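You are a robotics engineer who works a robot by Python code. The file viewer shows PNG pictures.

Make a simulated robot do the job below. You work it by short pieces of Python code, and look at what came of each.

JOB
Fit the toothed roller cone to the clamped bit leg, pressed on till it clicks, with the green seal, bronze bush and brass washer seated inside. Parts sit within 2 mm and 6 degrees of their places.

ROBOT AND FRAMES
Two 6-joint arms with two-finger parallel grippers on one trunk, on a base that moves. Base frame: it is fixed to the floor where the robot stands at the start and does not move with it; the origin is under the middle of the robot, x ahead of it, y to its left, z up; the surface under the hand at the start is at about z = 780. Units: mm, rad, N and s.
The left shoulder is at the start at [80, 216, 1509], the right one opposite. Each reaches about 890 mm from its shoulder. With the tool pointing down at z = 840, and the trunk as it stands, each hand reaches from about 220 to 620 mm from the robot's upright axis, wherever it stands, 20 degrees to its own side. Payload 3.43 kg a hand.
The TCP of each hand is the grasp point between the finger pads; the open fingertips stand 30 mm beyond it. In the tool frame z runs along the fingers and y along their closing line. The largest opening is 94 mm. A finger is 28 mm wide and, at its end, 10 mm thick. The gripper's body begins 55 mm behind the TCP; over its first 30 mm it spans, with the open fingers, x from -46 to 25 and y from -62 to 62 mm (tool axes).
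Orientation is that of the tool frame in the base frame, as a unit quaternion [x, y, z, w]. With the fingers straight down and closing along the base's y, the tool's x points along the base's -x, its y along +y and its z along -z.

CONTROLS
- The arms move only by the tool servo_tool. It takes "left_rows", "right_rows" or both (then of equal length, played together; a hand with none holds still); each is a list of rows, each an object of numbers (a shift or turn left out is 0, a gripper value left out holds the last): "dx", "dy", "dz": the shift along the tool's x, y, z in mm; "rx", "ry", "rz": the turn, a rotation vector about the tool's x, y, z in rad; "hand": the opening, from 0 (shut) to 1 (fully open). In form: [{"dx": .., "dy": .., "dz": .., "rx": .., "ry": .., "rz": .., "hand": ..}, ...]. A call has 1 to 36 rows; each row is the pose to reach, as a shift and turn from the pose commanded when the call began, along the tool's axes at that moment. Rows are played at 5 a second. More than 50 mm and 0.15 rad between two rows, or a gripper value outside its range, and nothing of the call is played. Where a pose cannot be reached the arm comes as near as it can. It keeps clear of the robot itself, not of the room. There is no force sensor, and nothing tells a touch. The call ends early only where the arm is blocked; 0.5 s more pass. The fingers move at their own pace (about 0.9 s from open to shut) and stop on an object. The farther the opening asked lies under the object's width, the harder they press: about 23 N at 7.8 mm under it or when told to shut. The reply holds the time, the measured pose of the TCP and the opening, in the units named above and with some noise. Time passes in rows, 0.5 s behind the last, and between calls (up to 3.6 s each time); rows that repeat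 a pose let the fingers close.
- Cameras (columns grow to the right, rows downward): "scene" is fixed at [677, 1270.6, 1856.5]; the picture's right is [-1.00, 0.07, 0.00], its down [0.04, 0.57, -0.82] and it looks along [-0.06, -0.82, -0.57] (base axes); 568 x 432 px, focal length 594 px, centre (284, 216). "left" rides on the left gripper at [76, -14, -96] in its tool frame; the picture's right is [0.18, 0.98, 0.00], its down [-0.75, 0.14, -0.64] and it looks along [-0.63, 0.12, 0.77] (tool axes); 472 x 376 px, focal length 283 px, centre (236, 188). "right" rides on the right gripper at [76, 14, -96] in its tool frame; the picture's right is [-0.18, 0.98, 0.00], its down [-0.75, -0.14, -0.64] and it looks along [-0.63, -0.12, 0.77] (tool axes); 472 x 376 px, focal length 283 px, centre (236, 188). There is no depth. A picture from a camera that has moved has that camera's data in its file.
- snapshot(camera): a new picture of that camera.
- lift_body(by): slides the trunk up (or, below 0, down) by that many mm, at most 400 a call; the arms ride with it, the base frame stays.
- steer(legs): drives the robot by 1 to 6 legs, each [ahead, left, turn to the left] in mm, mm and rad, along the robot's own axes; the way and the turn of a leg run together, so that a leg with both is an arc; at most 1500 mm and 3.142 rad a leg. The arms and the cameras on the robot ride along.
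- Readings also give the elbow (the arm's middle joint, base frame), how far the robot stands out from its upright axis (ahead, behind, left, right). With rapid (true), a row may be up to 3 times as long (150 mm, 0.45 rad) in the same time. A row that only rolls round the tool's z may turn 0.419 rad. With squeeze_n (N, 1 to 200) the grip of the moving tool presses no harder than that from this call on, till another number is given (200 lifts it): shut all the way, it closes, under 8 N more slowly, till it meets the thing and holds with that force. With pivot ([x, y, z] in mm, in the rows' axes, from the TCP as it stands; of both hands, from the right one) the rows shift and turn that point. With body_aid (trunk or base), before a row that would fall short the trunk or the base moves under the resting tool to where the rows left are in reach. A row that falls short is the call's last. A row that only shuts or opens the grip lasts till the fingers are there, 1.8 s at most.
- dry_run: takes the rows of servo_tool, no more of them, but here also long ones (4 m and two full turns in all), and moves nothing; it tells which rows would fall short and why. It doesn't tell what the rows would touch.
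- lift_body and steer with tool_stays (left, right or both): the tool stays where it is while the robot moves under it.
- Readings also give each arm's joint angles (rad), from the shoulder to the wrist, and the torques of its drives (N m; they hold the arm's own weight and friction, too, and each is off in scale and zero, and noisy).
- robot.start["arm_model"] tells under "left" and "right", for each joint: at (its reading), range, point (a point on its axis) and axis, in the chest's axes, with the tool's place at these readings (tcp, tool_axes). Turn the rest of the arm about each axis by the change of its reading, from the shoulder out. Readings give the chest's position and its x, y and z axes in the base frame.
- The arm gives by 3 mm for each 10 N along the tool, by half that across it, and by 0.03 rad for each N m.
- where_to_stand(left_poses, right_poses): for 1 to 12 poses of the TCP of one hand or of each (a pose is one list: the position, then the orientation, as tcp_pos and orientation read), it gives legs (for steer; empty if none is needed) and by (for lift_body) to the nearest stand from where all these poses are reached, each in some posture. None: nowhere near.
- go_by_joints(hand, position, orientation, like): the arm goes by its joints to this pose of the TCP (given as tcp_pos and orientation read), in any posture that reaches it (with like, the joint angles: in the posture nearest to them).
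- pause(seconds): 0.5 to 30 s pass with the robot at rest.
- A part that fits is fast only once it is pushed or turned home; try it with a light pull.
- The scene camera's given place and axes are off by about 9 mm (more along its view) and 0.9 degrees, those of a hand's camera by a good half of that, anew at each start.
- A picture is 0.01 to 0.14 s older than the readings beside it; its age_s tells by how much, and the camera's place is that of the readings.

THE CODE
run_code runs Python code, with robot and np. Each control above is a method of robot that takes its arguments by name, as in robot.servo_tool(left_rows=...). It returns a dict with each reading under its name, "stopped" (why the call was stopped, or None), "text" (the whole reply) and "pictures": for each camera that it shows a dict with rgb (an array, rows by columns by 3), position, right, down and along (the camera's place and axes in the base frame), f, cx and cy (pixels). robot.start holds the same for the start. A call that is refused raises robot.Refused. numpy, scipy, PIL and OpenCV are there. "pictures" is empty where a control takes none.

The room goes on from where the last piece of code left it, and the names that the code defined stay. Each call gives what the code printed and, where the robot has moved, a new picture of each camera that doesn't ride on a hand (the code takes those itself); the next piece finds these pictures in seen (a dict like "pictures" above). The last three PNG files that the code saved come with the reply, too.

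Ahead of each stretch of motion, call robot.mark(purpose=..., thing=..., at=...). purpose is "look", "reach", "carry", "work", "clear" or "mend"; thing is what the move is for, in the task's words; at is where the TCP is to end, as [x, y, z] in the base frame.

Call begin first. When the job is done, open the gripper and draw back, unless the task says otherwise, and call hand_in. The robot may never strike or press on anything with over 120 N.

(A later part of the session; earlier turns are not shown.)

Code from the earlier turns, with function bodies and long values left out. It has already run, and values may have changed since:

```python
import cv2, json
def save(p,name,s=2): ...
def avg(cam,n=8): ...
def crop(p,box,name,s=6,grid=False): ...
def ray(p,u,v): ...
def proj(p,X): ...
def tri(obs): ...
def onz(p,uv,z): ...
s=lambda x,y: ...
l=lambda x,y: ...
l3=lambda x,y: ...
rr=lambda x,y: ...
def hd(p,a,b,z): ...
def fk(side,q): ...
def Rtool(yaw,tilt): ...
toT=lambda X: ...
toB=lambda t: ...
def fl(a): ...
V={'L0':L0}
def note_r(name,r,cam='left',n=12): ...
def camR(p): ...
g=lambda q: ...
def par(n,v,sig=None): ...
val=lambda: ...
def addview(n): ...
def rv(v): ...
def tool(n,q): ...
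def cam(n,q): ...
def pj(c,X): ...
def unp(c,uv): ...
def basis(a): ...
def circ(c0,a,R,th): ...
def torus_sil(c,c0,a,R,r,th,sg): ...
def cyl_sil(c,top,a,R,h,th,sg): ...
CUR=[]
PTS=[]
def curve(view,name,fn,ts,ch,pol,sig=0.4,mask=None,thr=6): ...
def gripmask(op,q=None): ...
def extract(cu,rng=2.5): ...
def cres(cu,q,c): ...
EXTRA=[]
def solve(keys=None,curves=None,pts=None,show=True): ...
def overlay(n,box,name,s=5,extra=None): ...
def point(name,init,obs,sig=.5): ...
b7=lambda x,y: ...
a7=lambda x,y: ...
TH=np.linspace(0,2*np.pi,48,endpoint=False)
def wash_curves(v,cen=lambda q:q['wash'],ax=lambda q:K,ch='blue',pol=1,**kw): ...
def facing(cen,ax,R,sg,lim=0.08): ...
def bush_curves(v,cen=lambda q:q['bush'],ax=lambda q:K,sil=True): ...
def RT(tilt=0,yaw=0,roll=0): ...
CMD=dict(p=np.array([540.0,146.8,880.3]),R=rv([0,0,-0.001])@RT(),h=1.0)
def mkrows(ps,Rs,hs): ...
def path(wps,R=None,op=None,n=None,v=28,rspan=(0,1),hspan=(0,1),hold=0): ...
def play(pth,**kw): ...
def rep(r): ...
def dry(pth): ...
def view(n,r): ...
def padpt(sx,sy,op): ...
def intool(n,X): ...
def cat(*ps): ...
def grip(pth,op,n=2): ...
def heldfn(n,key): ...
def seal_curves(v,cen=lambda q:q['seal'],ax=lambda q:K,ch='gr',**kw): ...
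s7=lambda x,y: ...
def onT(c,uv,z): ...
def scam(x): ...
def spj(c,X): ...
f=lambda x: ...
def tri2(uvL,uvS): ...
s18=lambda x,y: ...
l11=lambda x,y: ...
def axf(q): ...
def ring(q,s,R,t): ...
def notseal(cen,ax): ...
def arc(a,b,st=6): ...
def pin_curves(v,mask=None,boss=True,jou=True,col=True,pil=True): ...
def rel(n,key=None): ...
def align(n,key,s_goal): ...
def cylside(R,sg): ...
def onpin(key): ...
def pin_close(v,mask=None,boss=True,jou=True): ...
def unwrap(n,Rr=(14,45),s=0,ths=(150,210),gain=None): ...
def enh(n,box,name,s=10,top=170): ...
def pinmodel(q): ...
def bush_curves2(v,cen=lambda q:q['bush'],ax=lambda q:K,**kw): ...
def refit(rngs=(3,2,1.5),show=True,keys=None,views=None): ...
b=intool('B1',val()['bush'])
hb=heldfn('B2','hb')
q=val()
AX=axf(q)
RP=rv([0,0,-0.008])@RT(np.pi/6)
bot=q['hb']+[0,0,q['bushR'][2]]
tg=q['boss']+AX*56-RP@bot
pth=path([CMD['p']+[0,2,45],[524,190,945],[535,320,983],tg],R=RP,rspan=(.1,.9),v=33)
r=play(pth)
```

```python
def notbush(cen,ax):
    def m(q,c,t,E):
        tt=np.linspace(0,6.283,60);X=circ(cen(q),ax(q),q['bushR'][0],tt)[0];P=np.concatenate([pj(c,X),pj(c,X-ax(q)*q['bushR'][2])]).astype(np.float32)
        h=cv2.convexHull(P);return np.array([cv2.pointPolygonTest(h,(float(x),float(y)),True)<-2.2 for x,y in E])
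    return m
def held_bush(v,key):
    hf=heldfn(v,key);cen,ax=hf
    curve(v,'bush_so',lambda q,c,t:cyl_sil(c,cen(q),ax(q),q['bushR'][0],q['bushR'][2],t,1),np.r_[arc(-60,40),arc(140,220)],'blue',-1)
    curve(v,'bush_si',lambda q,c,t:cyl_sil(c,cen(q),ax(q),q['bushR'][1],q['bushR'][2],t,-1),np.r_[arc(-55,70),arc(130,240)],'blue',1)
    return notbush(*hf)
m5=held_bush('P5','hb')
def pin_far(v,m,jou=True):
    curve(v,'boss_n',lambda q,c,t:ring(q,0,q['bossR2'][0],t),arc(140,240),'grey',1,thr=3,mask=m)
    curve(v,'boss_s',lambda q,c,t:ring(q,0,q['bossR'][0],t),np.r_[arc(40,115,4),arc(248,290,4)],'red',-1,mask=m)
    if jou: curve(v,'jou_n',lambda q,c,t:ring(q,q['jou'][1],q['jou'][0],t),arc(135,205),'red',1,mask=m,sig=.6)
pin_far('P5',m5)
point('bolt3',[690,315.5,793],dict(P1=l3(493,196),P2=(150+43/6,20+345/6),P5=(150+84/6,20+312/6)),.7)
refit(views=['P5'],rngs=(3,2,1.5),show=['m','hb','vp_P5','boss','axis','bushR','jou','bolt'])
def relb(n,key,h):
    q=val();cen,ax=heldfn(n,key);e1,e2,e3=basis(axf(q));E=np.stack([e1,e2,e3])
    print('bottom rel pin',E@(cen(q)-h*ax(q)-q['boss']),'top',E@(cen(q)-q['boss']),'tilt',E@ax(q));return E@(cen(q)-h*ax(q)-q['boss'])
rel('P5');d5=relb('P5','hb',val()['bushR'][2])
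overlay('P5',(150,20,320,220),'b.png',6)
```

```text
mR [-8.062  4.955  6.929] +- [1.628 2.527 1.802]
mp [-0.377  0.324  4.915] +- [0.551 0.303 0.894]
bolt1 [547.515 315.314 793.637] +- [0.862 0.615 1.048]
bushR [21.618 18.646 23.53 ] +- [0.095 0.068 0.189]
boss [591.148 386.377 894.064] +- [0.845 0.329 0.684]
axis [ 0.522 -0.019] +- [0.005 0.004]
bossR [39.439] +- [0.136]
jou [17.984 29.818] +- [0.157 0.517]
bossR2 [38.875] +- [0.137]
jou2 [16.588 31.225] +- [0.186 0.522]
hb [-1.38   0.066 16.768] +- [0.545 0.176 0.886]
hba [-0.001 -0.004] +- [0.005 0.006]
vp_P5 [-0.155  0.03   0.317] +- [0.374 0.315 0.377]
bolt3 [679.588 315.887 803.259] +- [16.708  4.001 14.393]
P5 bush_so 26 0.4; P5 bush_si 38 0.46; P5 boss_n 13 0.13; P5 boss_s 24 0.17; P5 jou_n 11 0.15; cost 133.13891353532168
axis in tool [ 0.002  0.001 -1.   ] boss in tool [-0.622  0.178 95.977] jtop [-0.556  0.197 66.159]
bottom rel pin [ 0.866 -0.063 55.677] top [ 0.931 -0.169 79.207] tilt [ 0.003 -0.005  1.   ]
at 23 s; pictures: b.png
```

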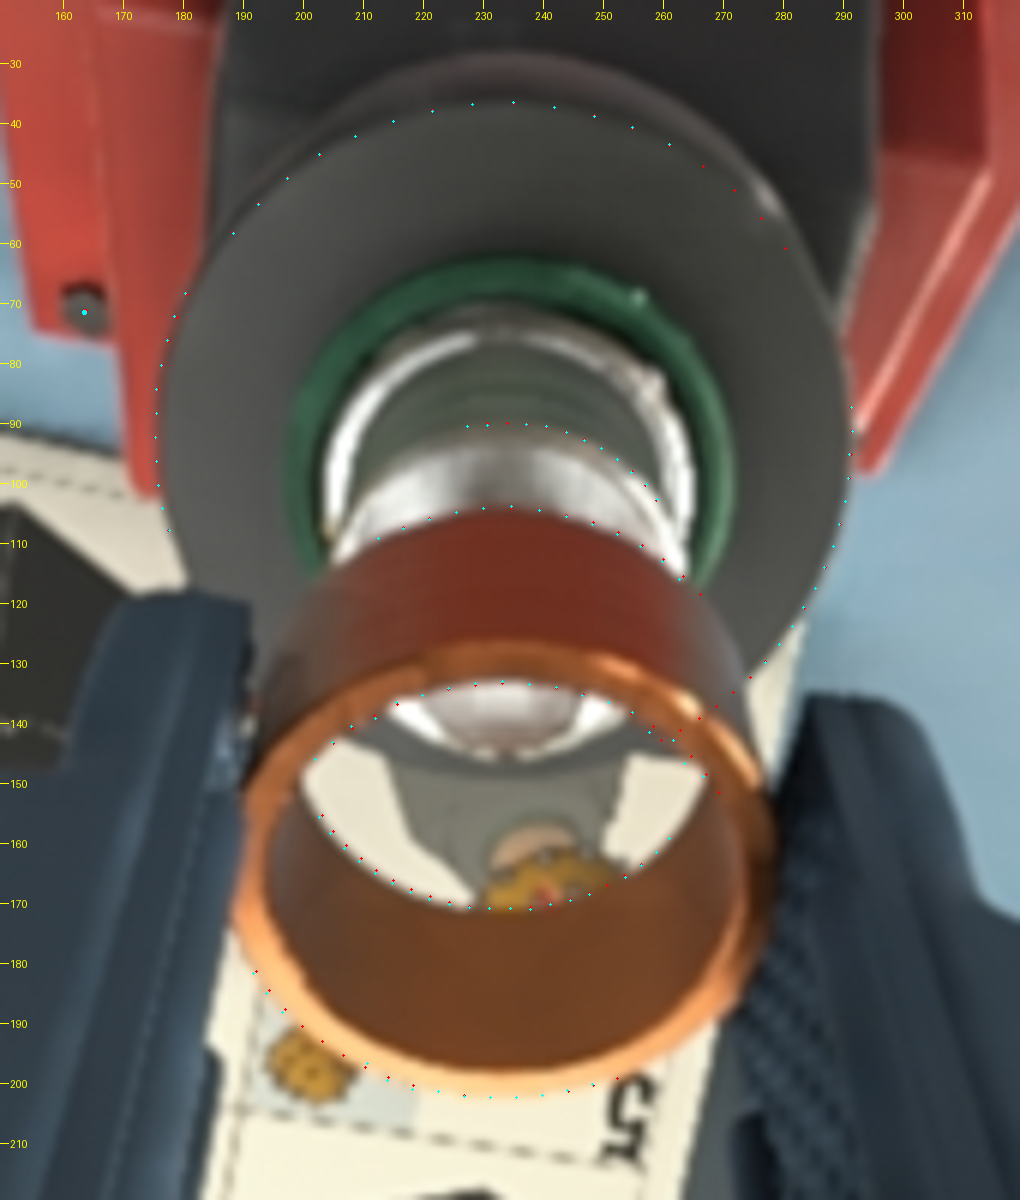

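```python
e1,e2,AX=basis(axf(val()))
r=play(path([CMD['p']-AX*21.5-e1*0.35],n=3))
view('P6',r)
m6=held_bush('P6','hb');pin_far('P6',m6,jou=False)
refit(views=['P6'],rngs=(3,2,1.5),show=['hb','vp_P6'])
rel('P6');d6=relb('P6','hb',val()['bushR'][2])
overlay('P6',(150,20,320,220),'b.png',6,pinmodel(val()))
```

```text
t 24.0 stopped None cmd [552.452 386.618 958.038] meas [551.797 386.618 957.6  ] err(tool) [ 0.786 -0.005  0.052] rot err [0.005 0.005 0.003] open 42.8 chest z 1388.6
   q [0.436, 0.185, 0.0, 1.808, 0.218, -1.518, -0.407] tau [0.52, 12.27, -0.47, 8.19, 0.34, 0.62, -0.07]
hb [-1.508  0.006 16.958] +- [0.532 0.157 0.865]
hba [0.    0.001] +- [0.004 0.005]
vp_P6 [ 0.193 -0.192  0.538] +- [0.357 0.288 0.374]
P6 bush_so 30 0.3; P6 bush_si 32 0.51; P6 boss_n 12 0.19; P6 boss_s 14 0.19; cost 140.97432440654833
axis in tool [ 0.005  0.001 -1.   ] boss in tool [-2.916  1.002 74.492] jtop [-2.777  1.044 44.587]
bottom rel pin [-1.258 -1.06  34.046] top [-1.152 -1.065 57.539] tilt [ 0.005 -0.     1.   ]
at 24 s; pictures: scene, b.png
```

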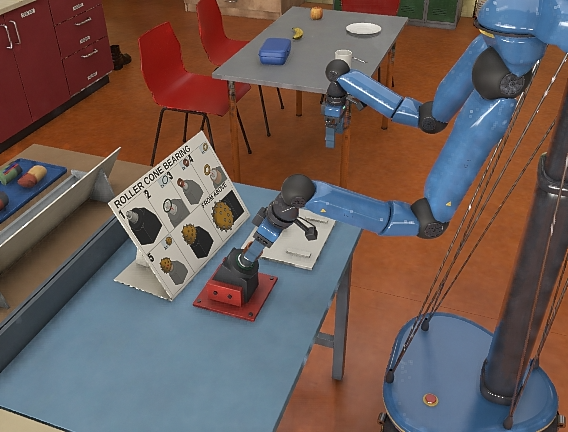

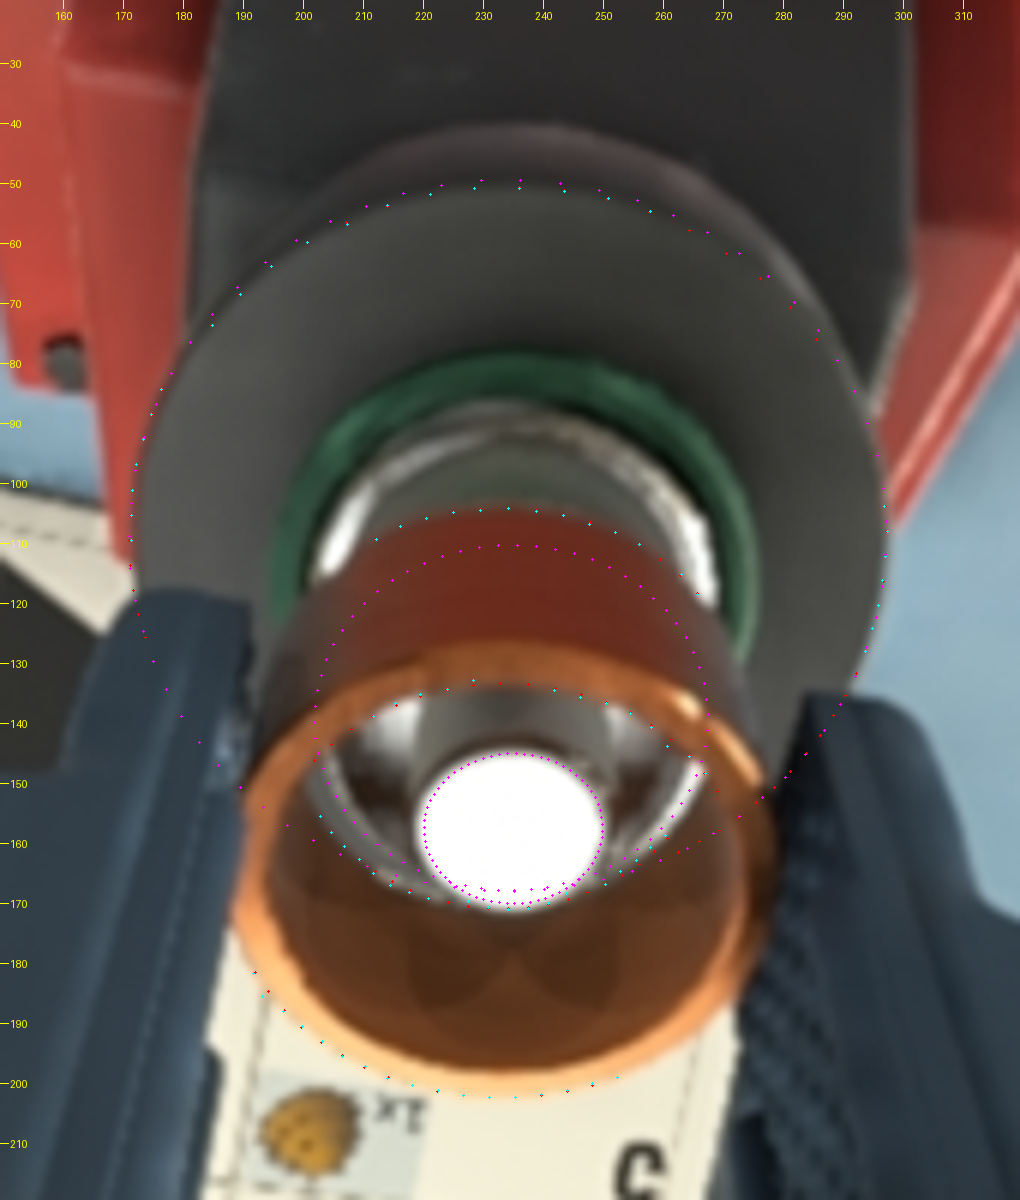

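```python
p0=CMD['p']+e1*1.15+e2*0.95
ps=[p0-AX*s for s in (1,3,6,10)]
r=play((ps,[CMD['R']]*4,[CMD['h']]*4))
er=CMD['R'].T@(toT(r['left_tcp_pos'])-CMD['p'])
if er[2]>-2.5:
    r=play(path([p0-AX*28.5],n=4))
view('P7',r);crop(V['P7'],(150,40,320,240),'a.png',6,True)
```

```text
t 25.2 stopped None cmd [558.434 387.472 949.932] meas [559.738 387.949 949.3  ] err(tool) [-0.81   0.487  1.198] rot err [0.005 0.005 0.003] open 42.8 chest z 1388.6
   q [0.433, 0.197, 0.0, 1.77, 0.216, -1.491, -0.408] tau [0.0, 13.9, -0.21, 7.76, 0.26, 0.66, -0.04]
t 26.3 stopped None cmd [567.649 387.295 933.892] meas [567.616 386.954 934.1  ] err(tool) [-0.078 -0.341 -0.196] rot err [0.002 0.004 0.002] open 42.8 chest z 1388.7
   q [0.422, 0.206, 0.0, 1.705, 0.211, -1.433, -0.41] tau [0.08, 12.72, -0.4, 7.72, 0.39, 0.64, -0.12]
at 26 s; pictures: scene, a.png
```

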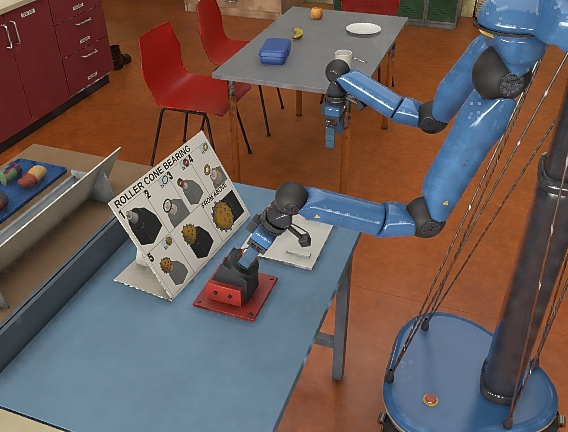

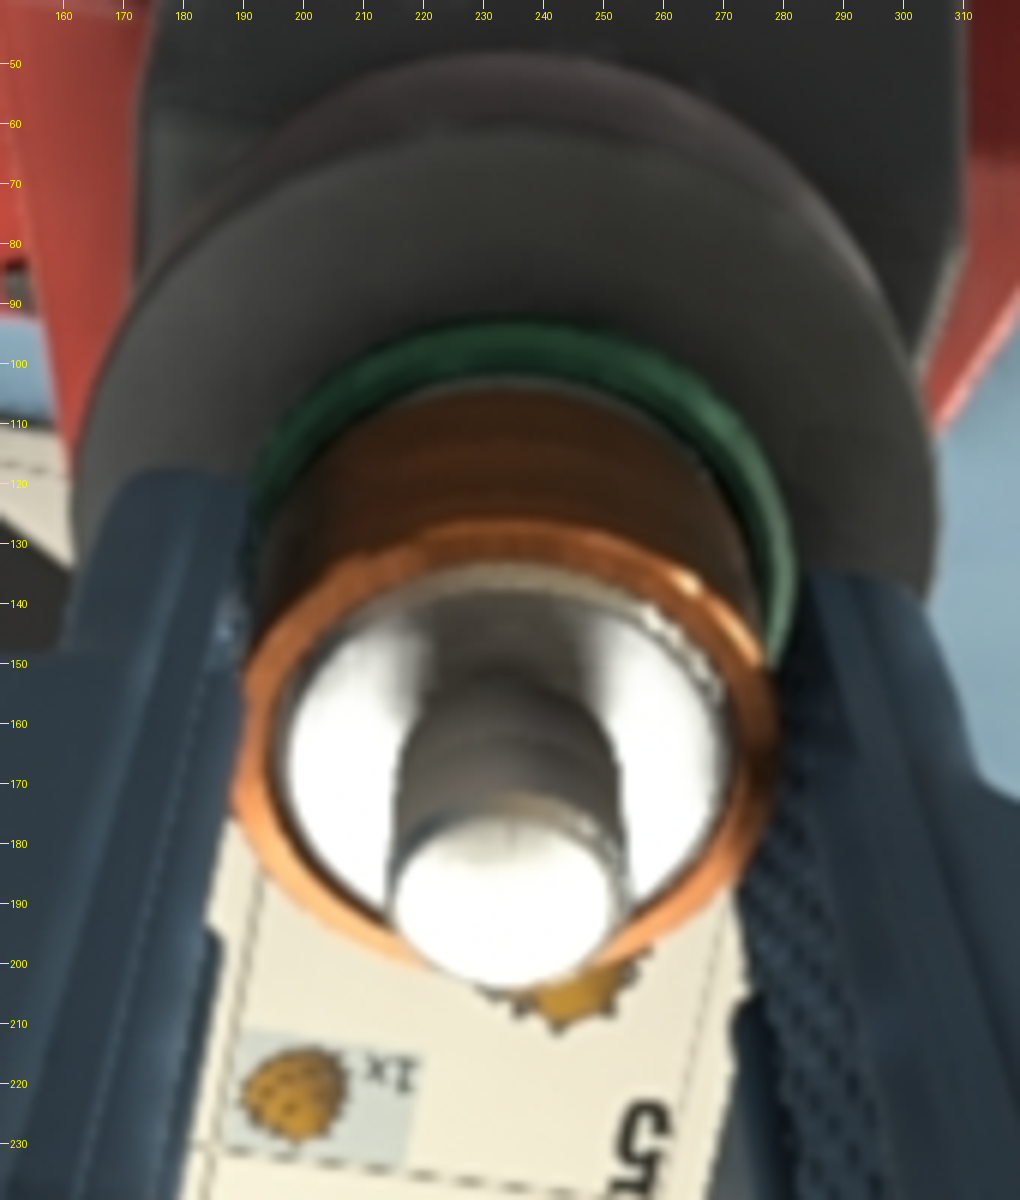

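```python
cen,ax=heldfn('P7','hb')
curve('P7','bush_so',lambda q,c,t:cyl_sil(c,cen(q),ax(q),q['bushR'][0],q['bushR'][2],t,1),np.r_[arc(-65,-30),arc(28,50)],'blue',-1)
curve('P7','bush_so2',lambda q,c,t:cyl_sil(c,cen(q),ax(q),q['bushR'][0],q['bushR'][2],t,1),np.r_[arc(160,200)],'blue',-1,thr=3)
pin_close('P7',jou=False)
curve('P7','jou_n2',lambda q,c,t:ring(q,q['jou2'][1],q['jou2'][0],t),arc(160,200),'grey',-1)
refit(views=['P7'],rngs=(3,2,1.5),show=['hb','vp_P7','jou','pil','boss','mp'])
rel('P7');d7=relb('P7','hb',val()['bushR'][2])
overlay('P7',(150,40,320,240),'b.png',6)
```

```text
mp [-0.373  0.366  4.955] +- [0.54  0.299 0.883]
boss [591.314 386.465 893.843] +- [0.834 0.29  0.644]
bossR [39.464] +- [0.131]
jou [17.987 29.858] +- [0.155 0.486]
pil [ 7.522 46.447] +- [0.078 0.417]
bossR2 [38.861] +- [0.133]
pil2 [ 8.725 45.083] +- [0.042 0.427]
jou2 [16.616 31.252] +- [0.182 0.49 ]
hb [-1.471 -0.035 16.851] +- [0.527 0.155 0.856]
hba [-0.001  0.001] +- [0.004 0.005]
vp_P7 [-0.549 -0.333  0.221] +- [0.309 0.257 0.292]
P7 bush_so 6 0.32; P7 bush_so2 7 0.15; P7 boss_n 11 0.22; P7 boss_s 12 0.41; P7 pil_s1 7 0.14; P7 pil_s2 7 0.17; P7 pil_n 6 0.29; P7 jou_n2 7 0.34; cost 149.75523938834928
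axis in tool [ 0.002  0.003 -1.   ] boss in tool [-0.844  0.038 46.967] jtop [-0.789  0.134 17.109]
bottom rel pin [ 0.619 -0.122  6.656] top [ 0.681 -0.177 30.114] tilt [ 0.003 -0.002  1.   ]
at 26 s; pictures: b.png
```

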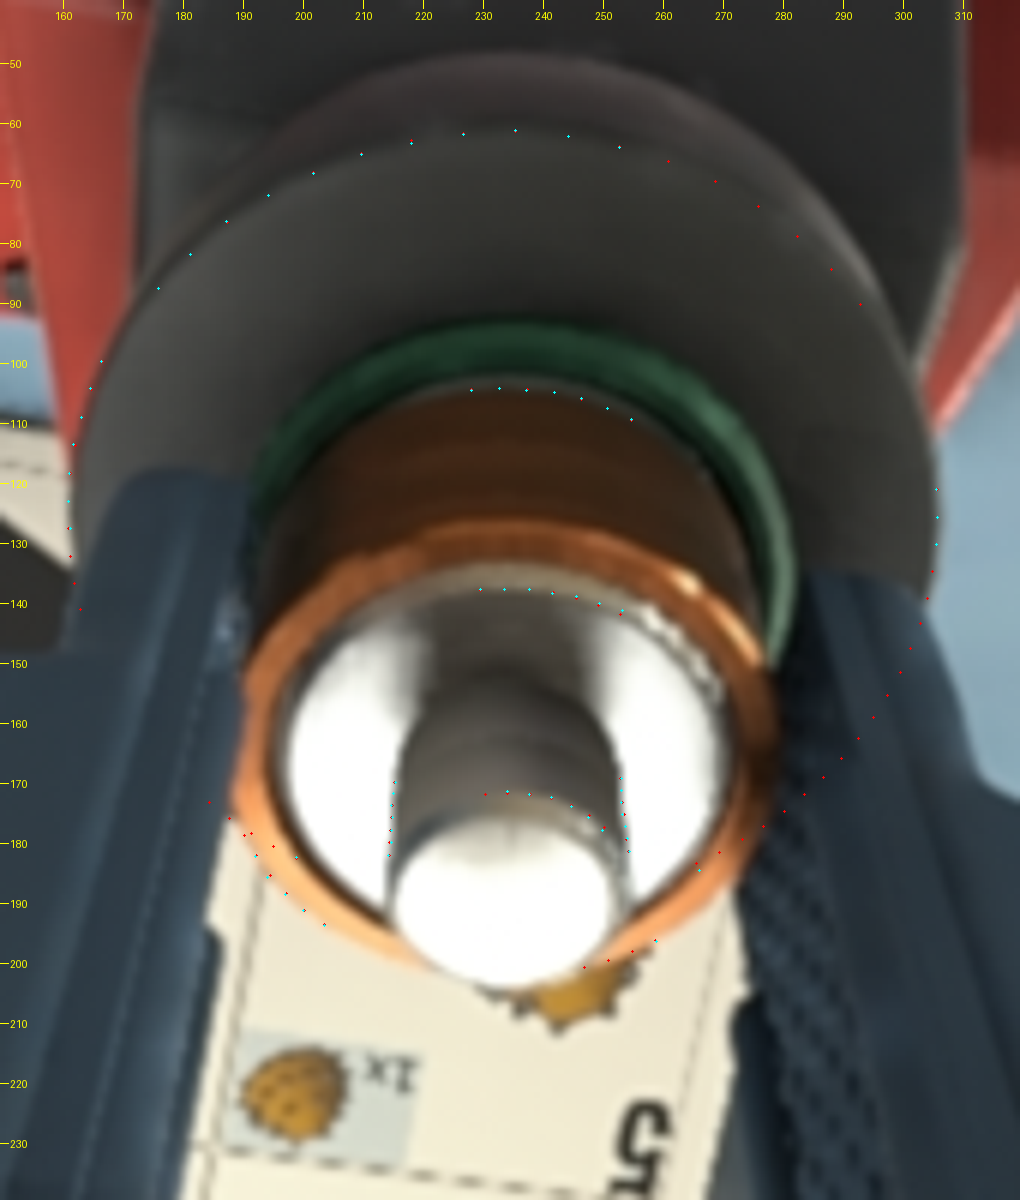

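```python
pp=CMD['p']-AX*2.2-e1*0.3
robot.mark(purpose='work',thing='bronze bush',at=fl(toB(pp)))
r=play(([pp,pp],[CMD['R']]*2,[CMD['h']]*2))
view('P8',r)
tg=pp+AX*24
robot.mark(purpose='clear',thing='bronze bush',at=fl(toB(tg)))
p0=([pp+AX*1.2,pp+AX*2.5,pp+AX*3],[CMD['R']]*3,[52/94]*3)
CMDs=dict(CMD);CMD.update(p=p0[0][-1],h=52/94);p1=path([tg],n=3);CMD.update(CMDs)
r=play(cat(p0,p1))
view('P9',r);crop(V['P8'],(150,40,320,240),'a.png',6,True);crop(V['P9'],(150,30,320,230),'b.png',6,True)
```

```text
t 26.7 stopped None cmd [568.485 387.274 931.835] meas [567.525 386.914 934.   ] err(tool) [-0.254 -0.368 -2.354] rot err [-0.     0.002  0.003] open 42.8 chest z 1387.3
   q [0.422, 0.208, 0.0, 1.7, 0.211, -1.431, -0.41] tau [-0.02, 13.09, -0.3, 7.03, 0.33, 0.77, -0.11]
t 28.2 stopped None cmd [556.531 387.504 952.644] meas [556.672 388.45  953.1  ] err(tool) [-0.344  0.948 -0.328] rot err [-0.     0.002  0.003] open 51.9 chest z 1387.8
   q [0.433, 0.192, 0.0, 1.78, 0.215, -1.496, -0.407] tau [0.51, 12.92, -0.51, 7.31, 0.34, 0.53, -0.09]
at 28 s; pictures: scene, a.png, b.png
```

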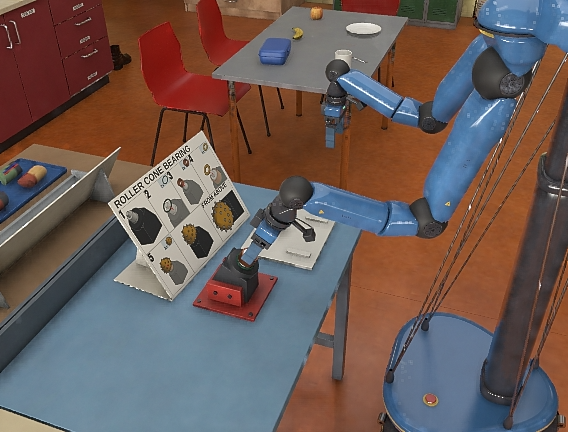

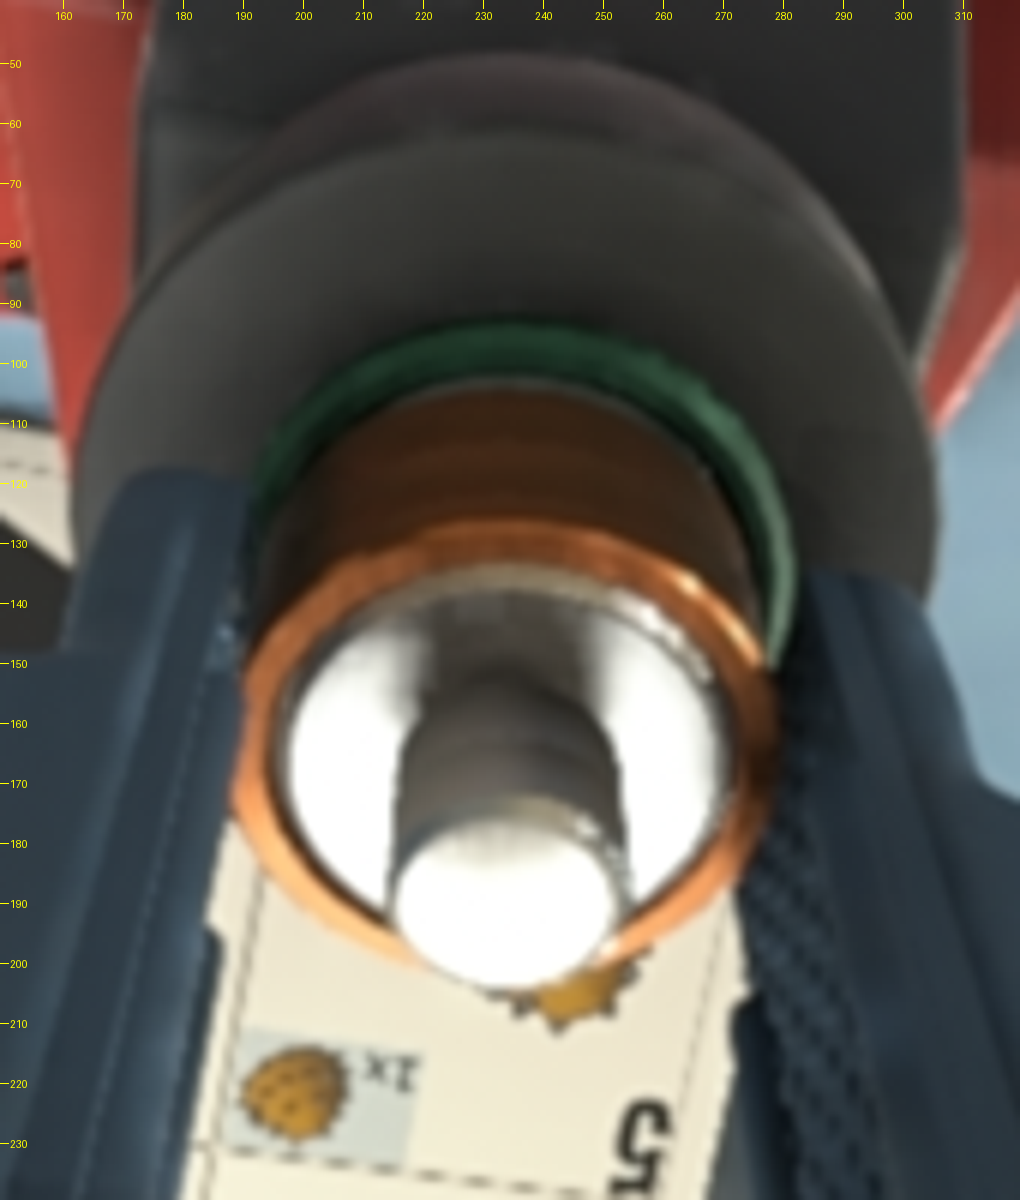

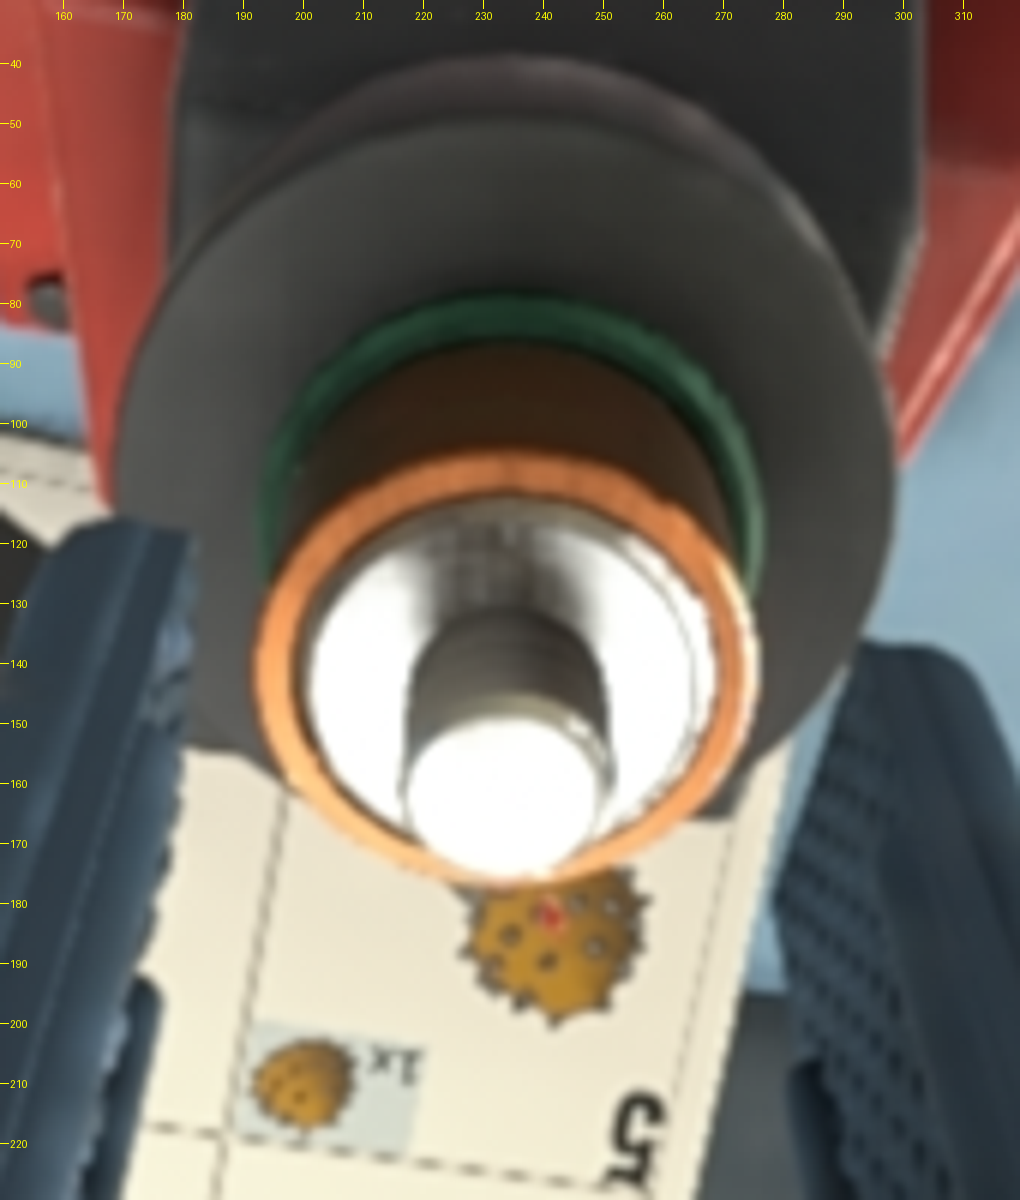

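```python
q=val()
tg=np.array([q['wash'][0],q['wash'][1],838.])
pth=path([CMD['p']+AX*35,[580,290,968],[630,203,890],tg],R=RT(),op=47,rspan=(.12,.85),v=30)
dry(pth)
robot.mark(purpose='reach',thing='brass washer',at=fl(toB([tg[0],tg[1],820])))
r=play(pth)
view('W1',r);save(V['W1'],'a.png',3)
```

```text
every row is in reach
t 31.2 stopped None cmd [635.42  194.835 838.   ] meas [633.768 197.623 836.3  ] err(tool) [1.652 2.787 1.7  ] rot err [-0.003  0.005 -0.002] open 47.0 chest z 1387.8
   q [-0.031, 0.634, 0.0, 0.815, -0.003, -1.452, 0.035] tau [0.44, 18.53, -0.16, 7.07, 0.0, 0.03, -0.12]
at 31 s; pictures: scene, a.png
```

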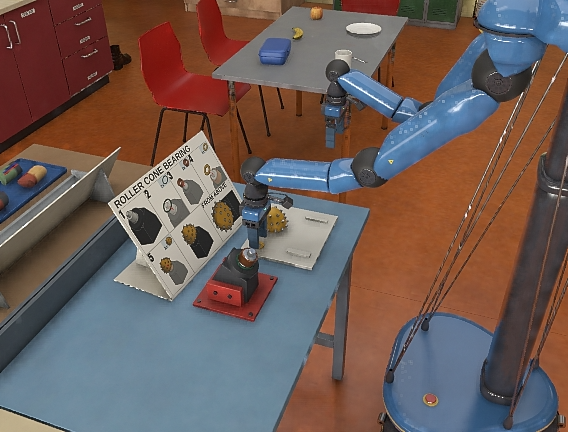

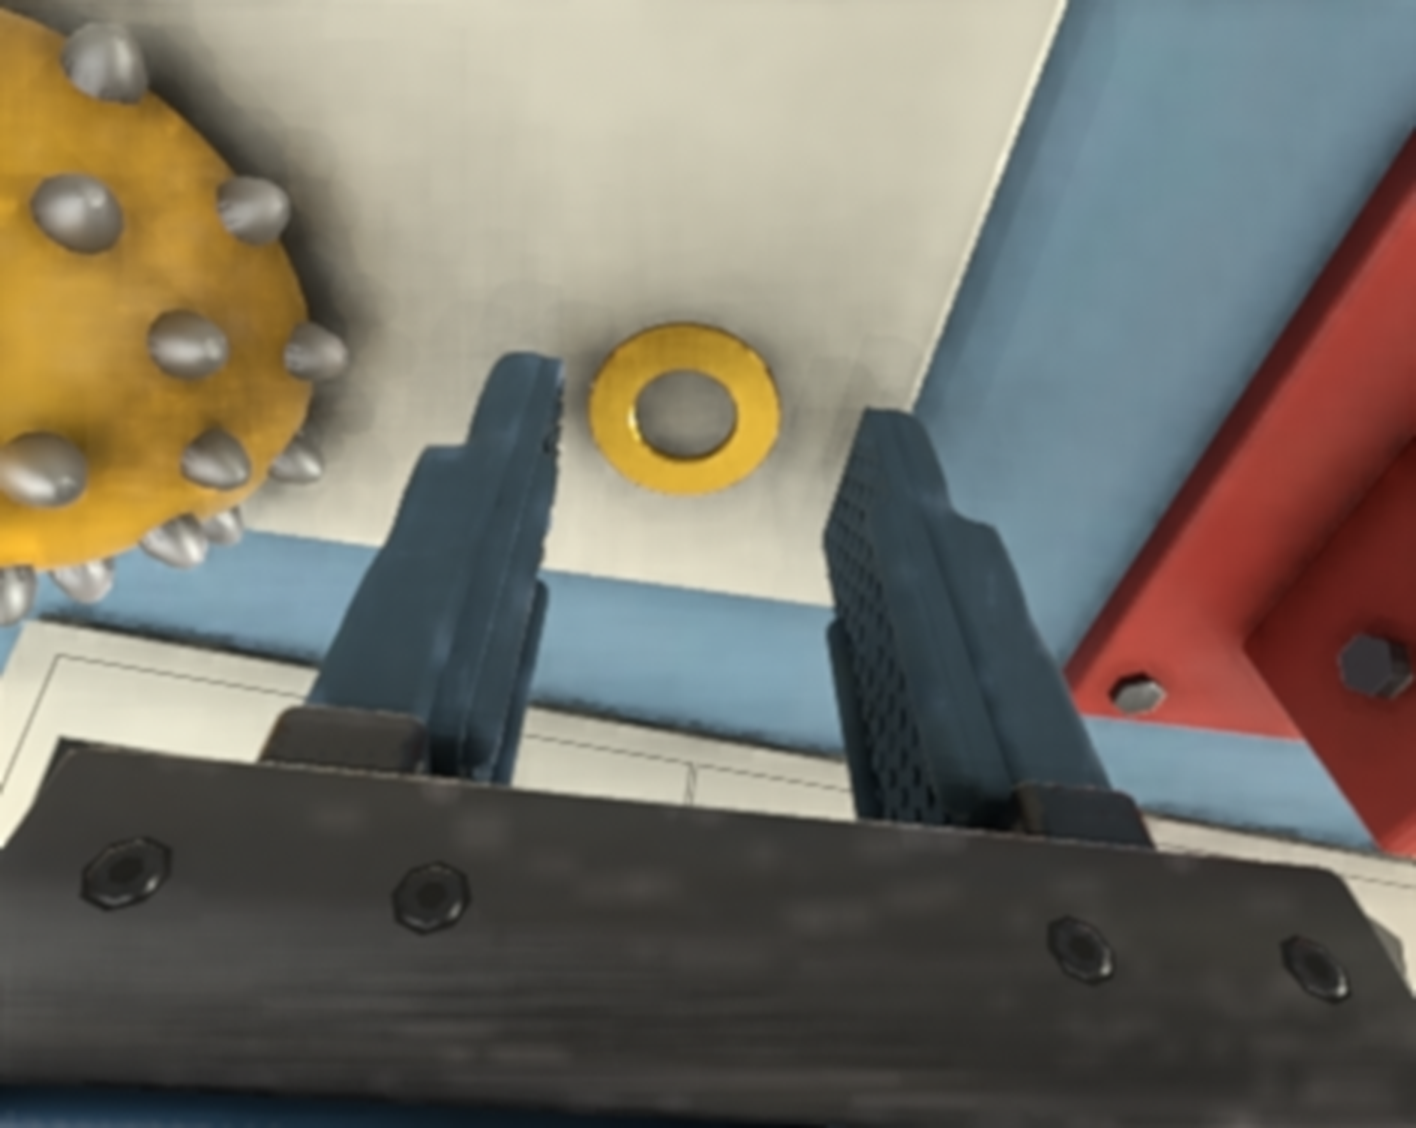

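```python
wash_curves('W1')
point('bolt3',None,dict(W1=l3(1140,695)),.7)
refit(views=['W1'],rngs=(4,2,1.5),show=['m','wash','vp_W','bolt'])
print('washer in tool',intool('W1',val()['wash']),tool('W1',val())[1])
overlay('W1',(180,95,280,180),'a.png',11)
p=avg('left',8);print(cv2.phaseCorrelate(g(V['W1'])[90:180,190:275],g(p)[90:180,190:275]))
```

```text
mR [-7.69   5.392  7.177] +- [1.572 2.357 1.722]
mp [-0.391  0.383  4.8  ] +- [0.537 0.288 0.843]
bolt1 [547.453 315.229 793.604] +- [0.8   0.599 0.997]
wash [635.105 194.714 791.99 ] +- [0.709 0.329 0.847]
washR [17.482  9.109] +- [0.102 0.105]
washT [1.181] +- [0.261]
bolt3 [690.141 313.287 793.707] +- [1.074 0.54  1.001]
vp_W1 [0.386 0.442 0.258] +- [0.425 0.33  0.536]
W1 wash_o 47 0.47; W1 wash_i 44 0.71; cost 161.3263911508254
washer in tool [-1.505 -2.951 44.446] [633.735 197.603 836.445]
((-0.007199445814272565, 0.007495758996562074), 1.0002468204498292)
at 31 s; pictures: a.png
```

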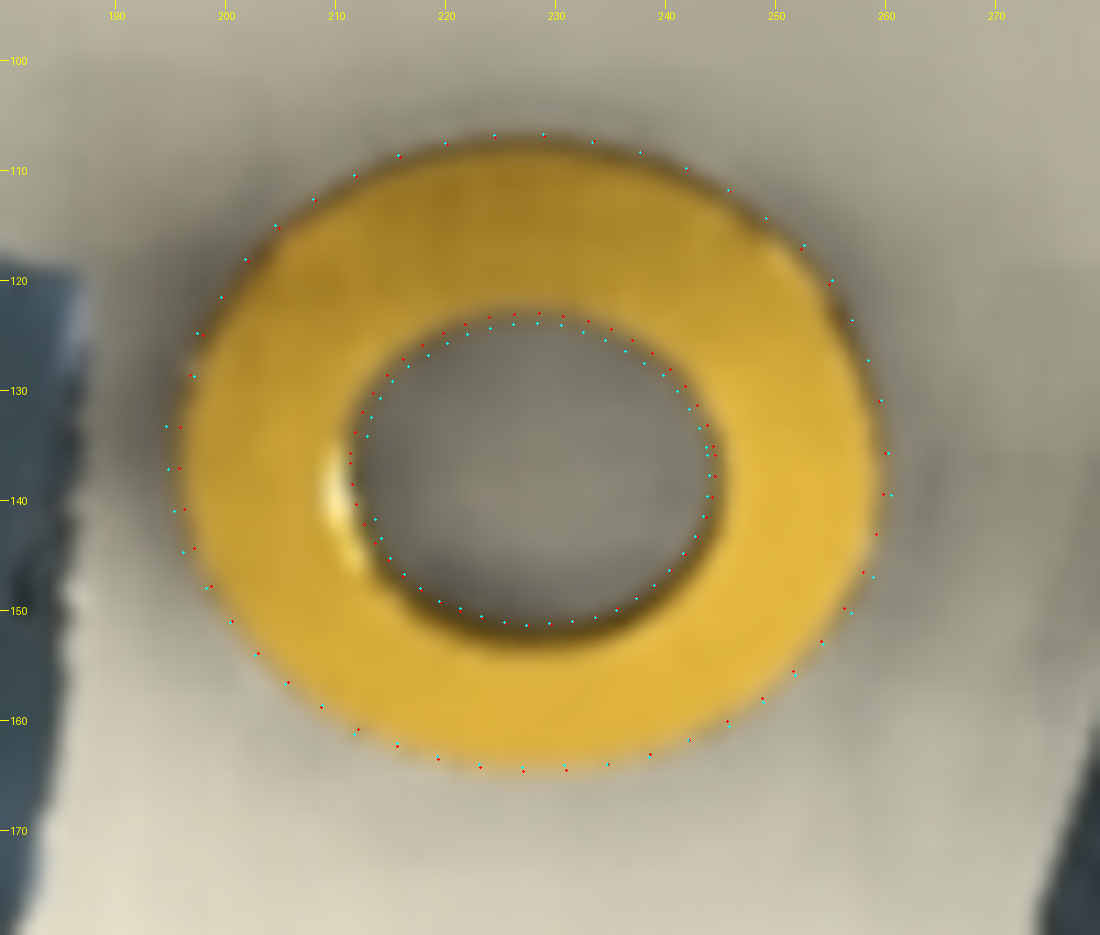

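```python
tg=CMD['p']+CMD['R']@np.array([-1.0,-2.0,17.6])
robot.mark(purpose='reach',thing='brass washer',at=fl(toB(tg)))
pth=path([tg],op=43,n=4,hold=1)
r=play(grip(pth,27,3))
view('W2',r);crop(V['W2'],(160,90,310,210),'a.png',7,True)
```

```text
t 33.2 stopped None cmd [636.42  192.835 820.4  ] meas [637.133 192.989 820.6  ] err(tool) [-0.713  0.153 -0.2  ] rot err [-0.006  0.001 -0.002] open 33.9 chest z 1387.8
   q [-0.042, 0.668, 0.0, 0.696, -0.005, -1.363, 0.045] tau [0.34, 19.22, -0.53, 6.73, -0.05, 0.14, -0.09]
at 33 s; pictures: scene, a.png
```

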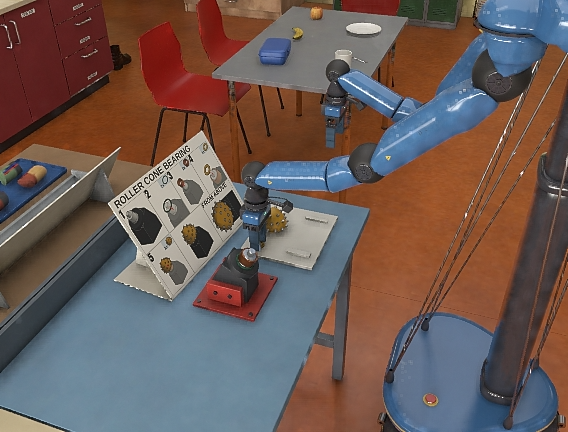

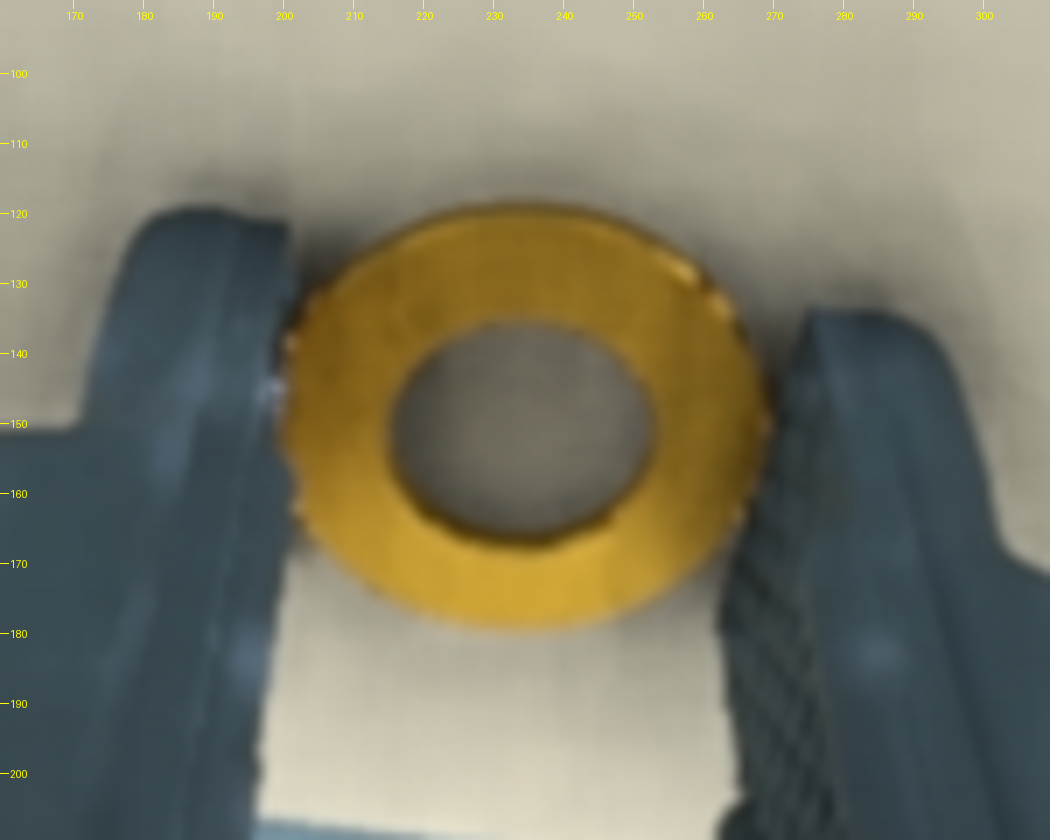

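```python
par('hw',[0.3,0,28.]);par('hwa',[0,0],0.01)
hw=heldfn('W2','hw');wash_curves('W2',*hw)
EXTRA.append(lambda q:np.array([(hw[0](q)[2]-q['wash'][2])/0.2]))
PTS.append(('tool',padpt(1,1,33.9),np.array((160+810/7,90+311/7)),.4));PTS.append(('tool',padpt(1,-1,33.9),np.array((160+291/7,90+222/7)),.4))
refit(views=['W2'],rngs=(3,2,1.5),show=['m','hw','wash','vp_W','pad'])
overlay('W2',(160,90,310,210),'a.png',7)
q=val();e1,e2,AX=basis(axf(q))
wb=q['hw']+[0,0,2.2]
tg=q['boss']+AX*60-RP@wb
pth=path([CMD['p']+[-3,1,50],[590,255,950],[556,340,972],tg],R=RP,rspan=(.12,.9),v=28)
dry(pth)
robot.mark(purpose='carry',thing='brass washer',at=fl(toB(q['boss']+AX*31.3-RP@wb)))
r=play(pth)
view('P10',r);crop(V['P10'],(150,20,320,220),'b.png',6,True)
```

```text
mR [-7.442  5.655  6.241] +- [1.555 2.311 1.642]
mp [-0.109  0.303  4.306] +- [0.492 0.274 0.745]
pad [13.495 47.935 29.932] +- [0.119 0.162 0.292]
wash [634.666 194.722 792.462] +- [0.646 0.327 0.777]
washR [17.481  9.108] +- [0.096 0.091]
washT [1.167] +- [0.24]
vp_W1 [0.295 0.495 0.229] +- [0.418 0.328 0.516]
vp_W2 [ 0.    0.   -0.08] +- [0.7   0.7   0.555]
hw [ 1.046 -0.151 27.667] +- [0.531 0.164 0.899]
hwa [0.001 0.001] +- [0.009 0.009]
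W2 wash_o 32 0.51; W2 wash_i 47 0.68; cost 171.21500869183674
every row is in reach
t 36.1 stopped None cmd [546.805 387.28  972.594] meas [545.909 388.057 973.8  ] err(tool) [ 0.178  0.77  -1.495] rot err [0.002 0.002 0.004] open 33.8 chest z 1387.8
   q [0.449, 0.187, 0.0, 1.862, 0.223, -1.573, -0.403] tau [0.36, 12.4, -0.39, 7.44, 0.31, 0.65, -0.1]
at 36 s; pictures: scene, a.png, b.png
```

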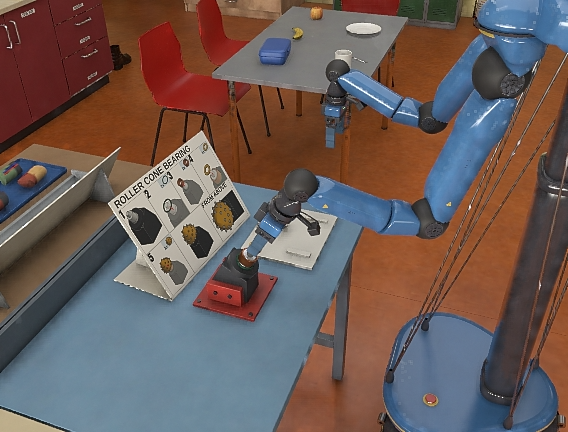

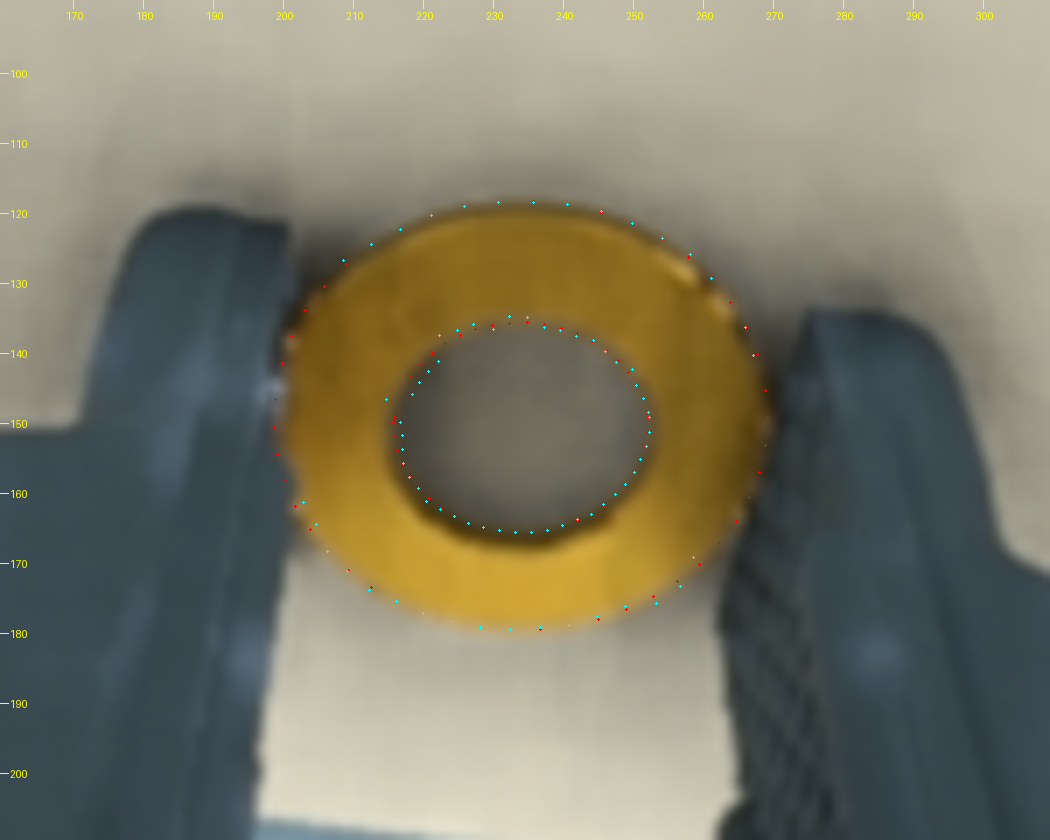

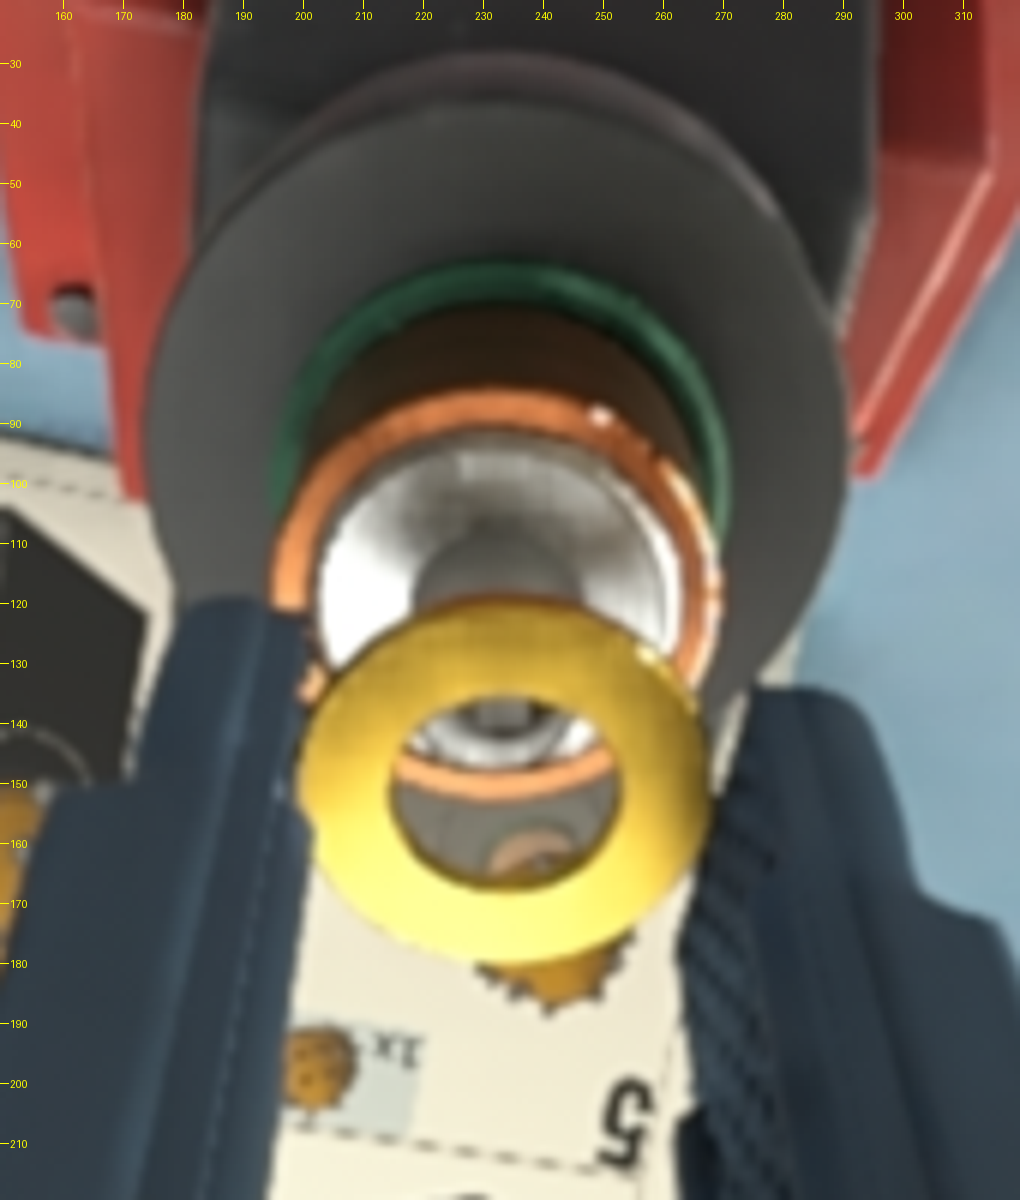

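```python
def notwash(cen,ax):
    def m(q,c,t,E):
        tt=np.linspace(0,6.283,60);X=circ(cen(q),ax(q),q['washR'][0],tt)[0];P=pj(c,X).astype(np.float32)
        h=cv2.convexHull(P);return np.array([cv2.pointPolygonTest(h,(float(x),float(y)),True)<-3 for x,y in E])
    return m
par('bp',[-.3,0,30.2],[.6,.6,2]);par('bpa',[0,0],0.015);bp=onpin('bp')
def seated_bush(v,m=None,far=False):
    curve(v,'sb_o',lambda q,c,t:circ(bp[0](q),bp[1](q),q['bushR'][0],t)[0],np.r_[arc(130,275),arc(-60,-30) if far else []],'red',1,mask=m) 
    curve(v,'sb_i',lambda q,c,t:circ(bp[0](q),bp[1](q),q['bushR'][1],t)[0],arc(130,275),'red',-1,mask=m)
hw10=heldfn('P10','hw');m10=notwash(*hw10)
pin_far('P10',m10,jou=False);seated_bush('P10',m10)
pin_close('P9',jou=False);seated_bush('P9')
point('bolt3',None,dict(P10=(150+74/6,20+312/6)),.8)
refit(views=['P10','P9'],rngs=(3,2,1.5),show=['m','hw','bp','vp_P10','boss','axis','pil'])
rel('P10');d10=relb('P10','hw',1.2)
q=val();c=cam('P10',q)
overlay('P10',(150,20,320,220),'b.png',6,np.concatenate([cyl_sil(c,hw10[0](q),hw10[1](q),q['washR'][i],q['washT'][0],TH,sg) for i,sg in((0,1),(1,-1))]))
```

```text
mR [-7.69   5.042  5.953] +- [1.533 2.286 1.629]
mp [-0.095  0.262  4.456] +- [0.489 0.271 0.736]
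boss [590.486 386.374 894.274] +- [0.69  0.256 0.556]
axis [ 0.522 -0.02 ] +- [0.004 0.004]
bossR [39.415] +- [0.116]
pil [ 7.499 46.459] +- [0.076 0.39 ]
bossR2 [38.784] +- [0.118]
pil2 [ 8.702 45.1  ] +- [0.038 0.399]
hw [ 1.031 -0.154 27.702] +- [0.527 0.163 0.891]
hwa [0.001 0.001] +- [0.009 0.009]
vp_P10 [0.076 0.612 0.249] +- [0.326 0.248 0.324]
bp [-0.847 -0.101 31.571] +- [0.35  0.102 0.851]
bpa [0.007 0.002] +- [0.014 0.013]
P10 boss_n 13 0.11; P10 boss_s 22 0.18; P10 sb_o 24 0.34; P10 sb_i 23 0.25; P9 boss_n 12 0.15; P9 boss_s 19 0.37; P9 pil_s1 7 0.1; P9 pil_s2 7 0.1; P9 pil_n 7 0.17; P9 sb_o 25 0.28; P9 sb_i 25 0.21; cost 185.85822694646276
axis in tool [ 0.002  0.003 -1.   ] boss in tool [ 0.283 -0.989 91.783] jtop [ 0.339 -0.898 61.892]
bottom rel pin [-0.623  0.647 62.885] top [-0.622  0.645 64.085] tilt [ 0.001 -0.002  1.   ]
at 36 s; pictures: b.png
```

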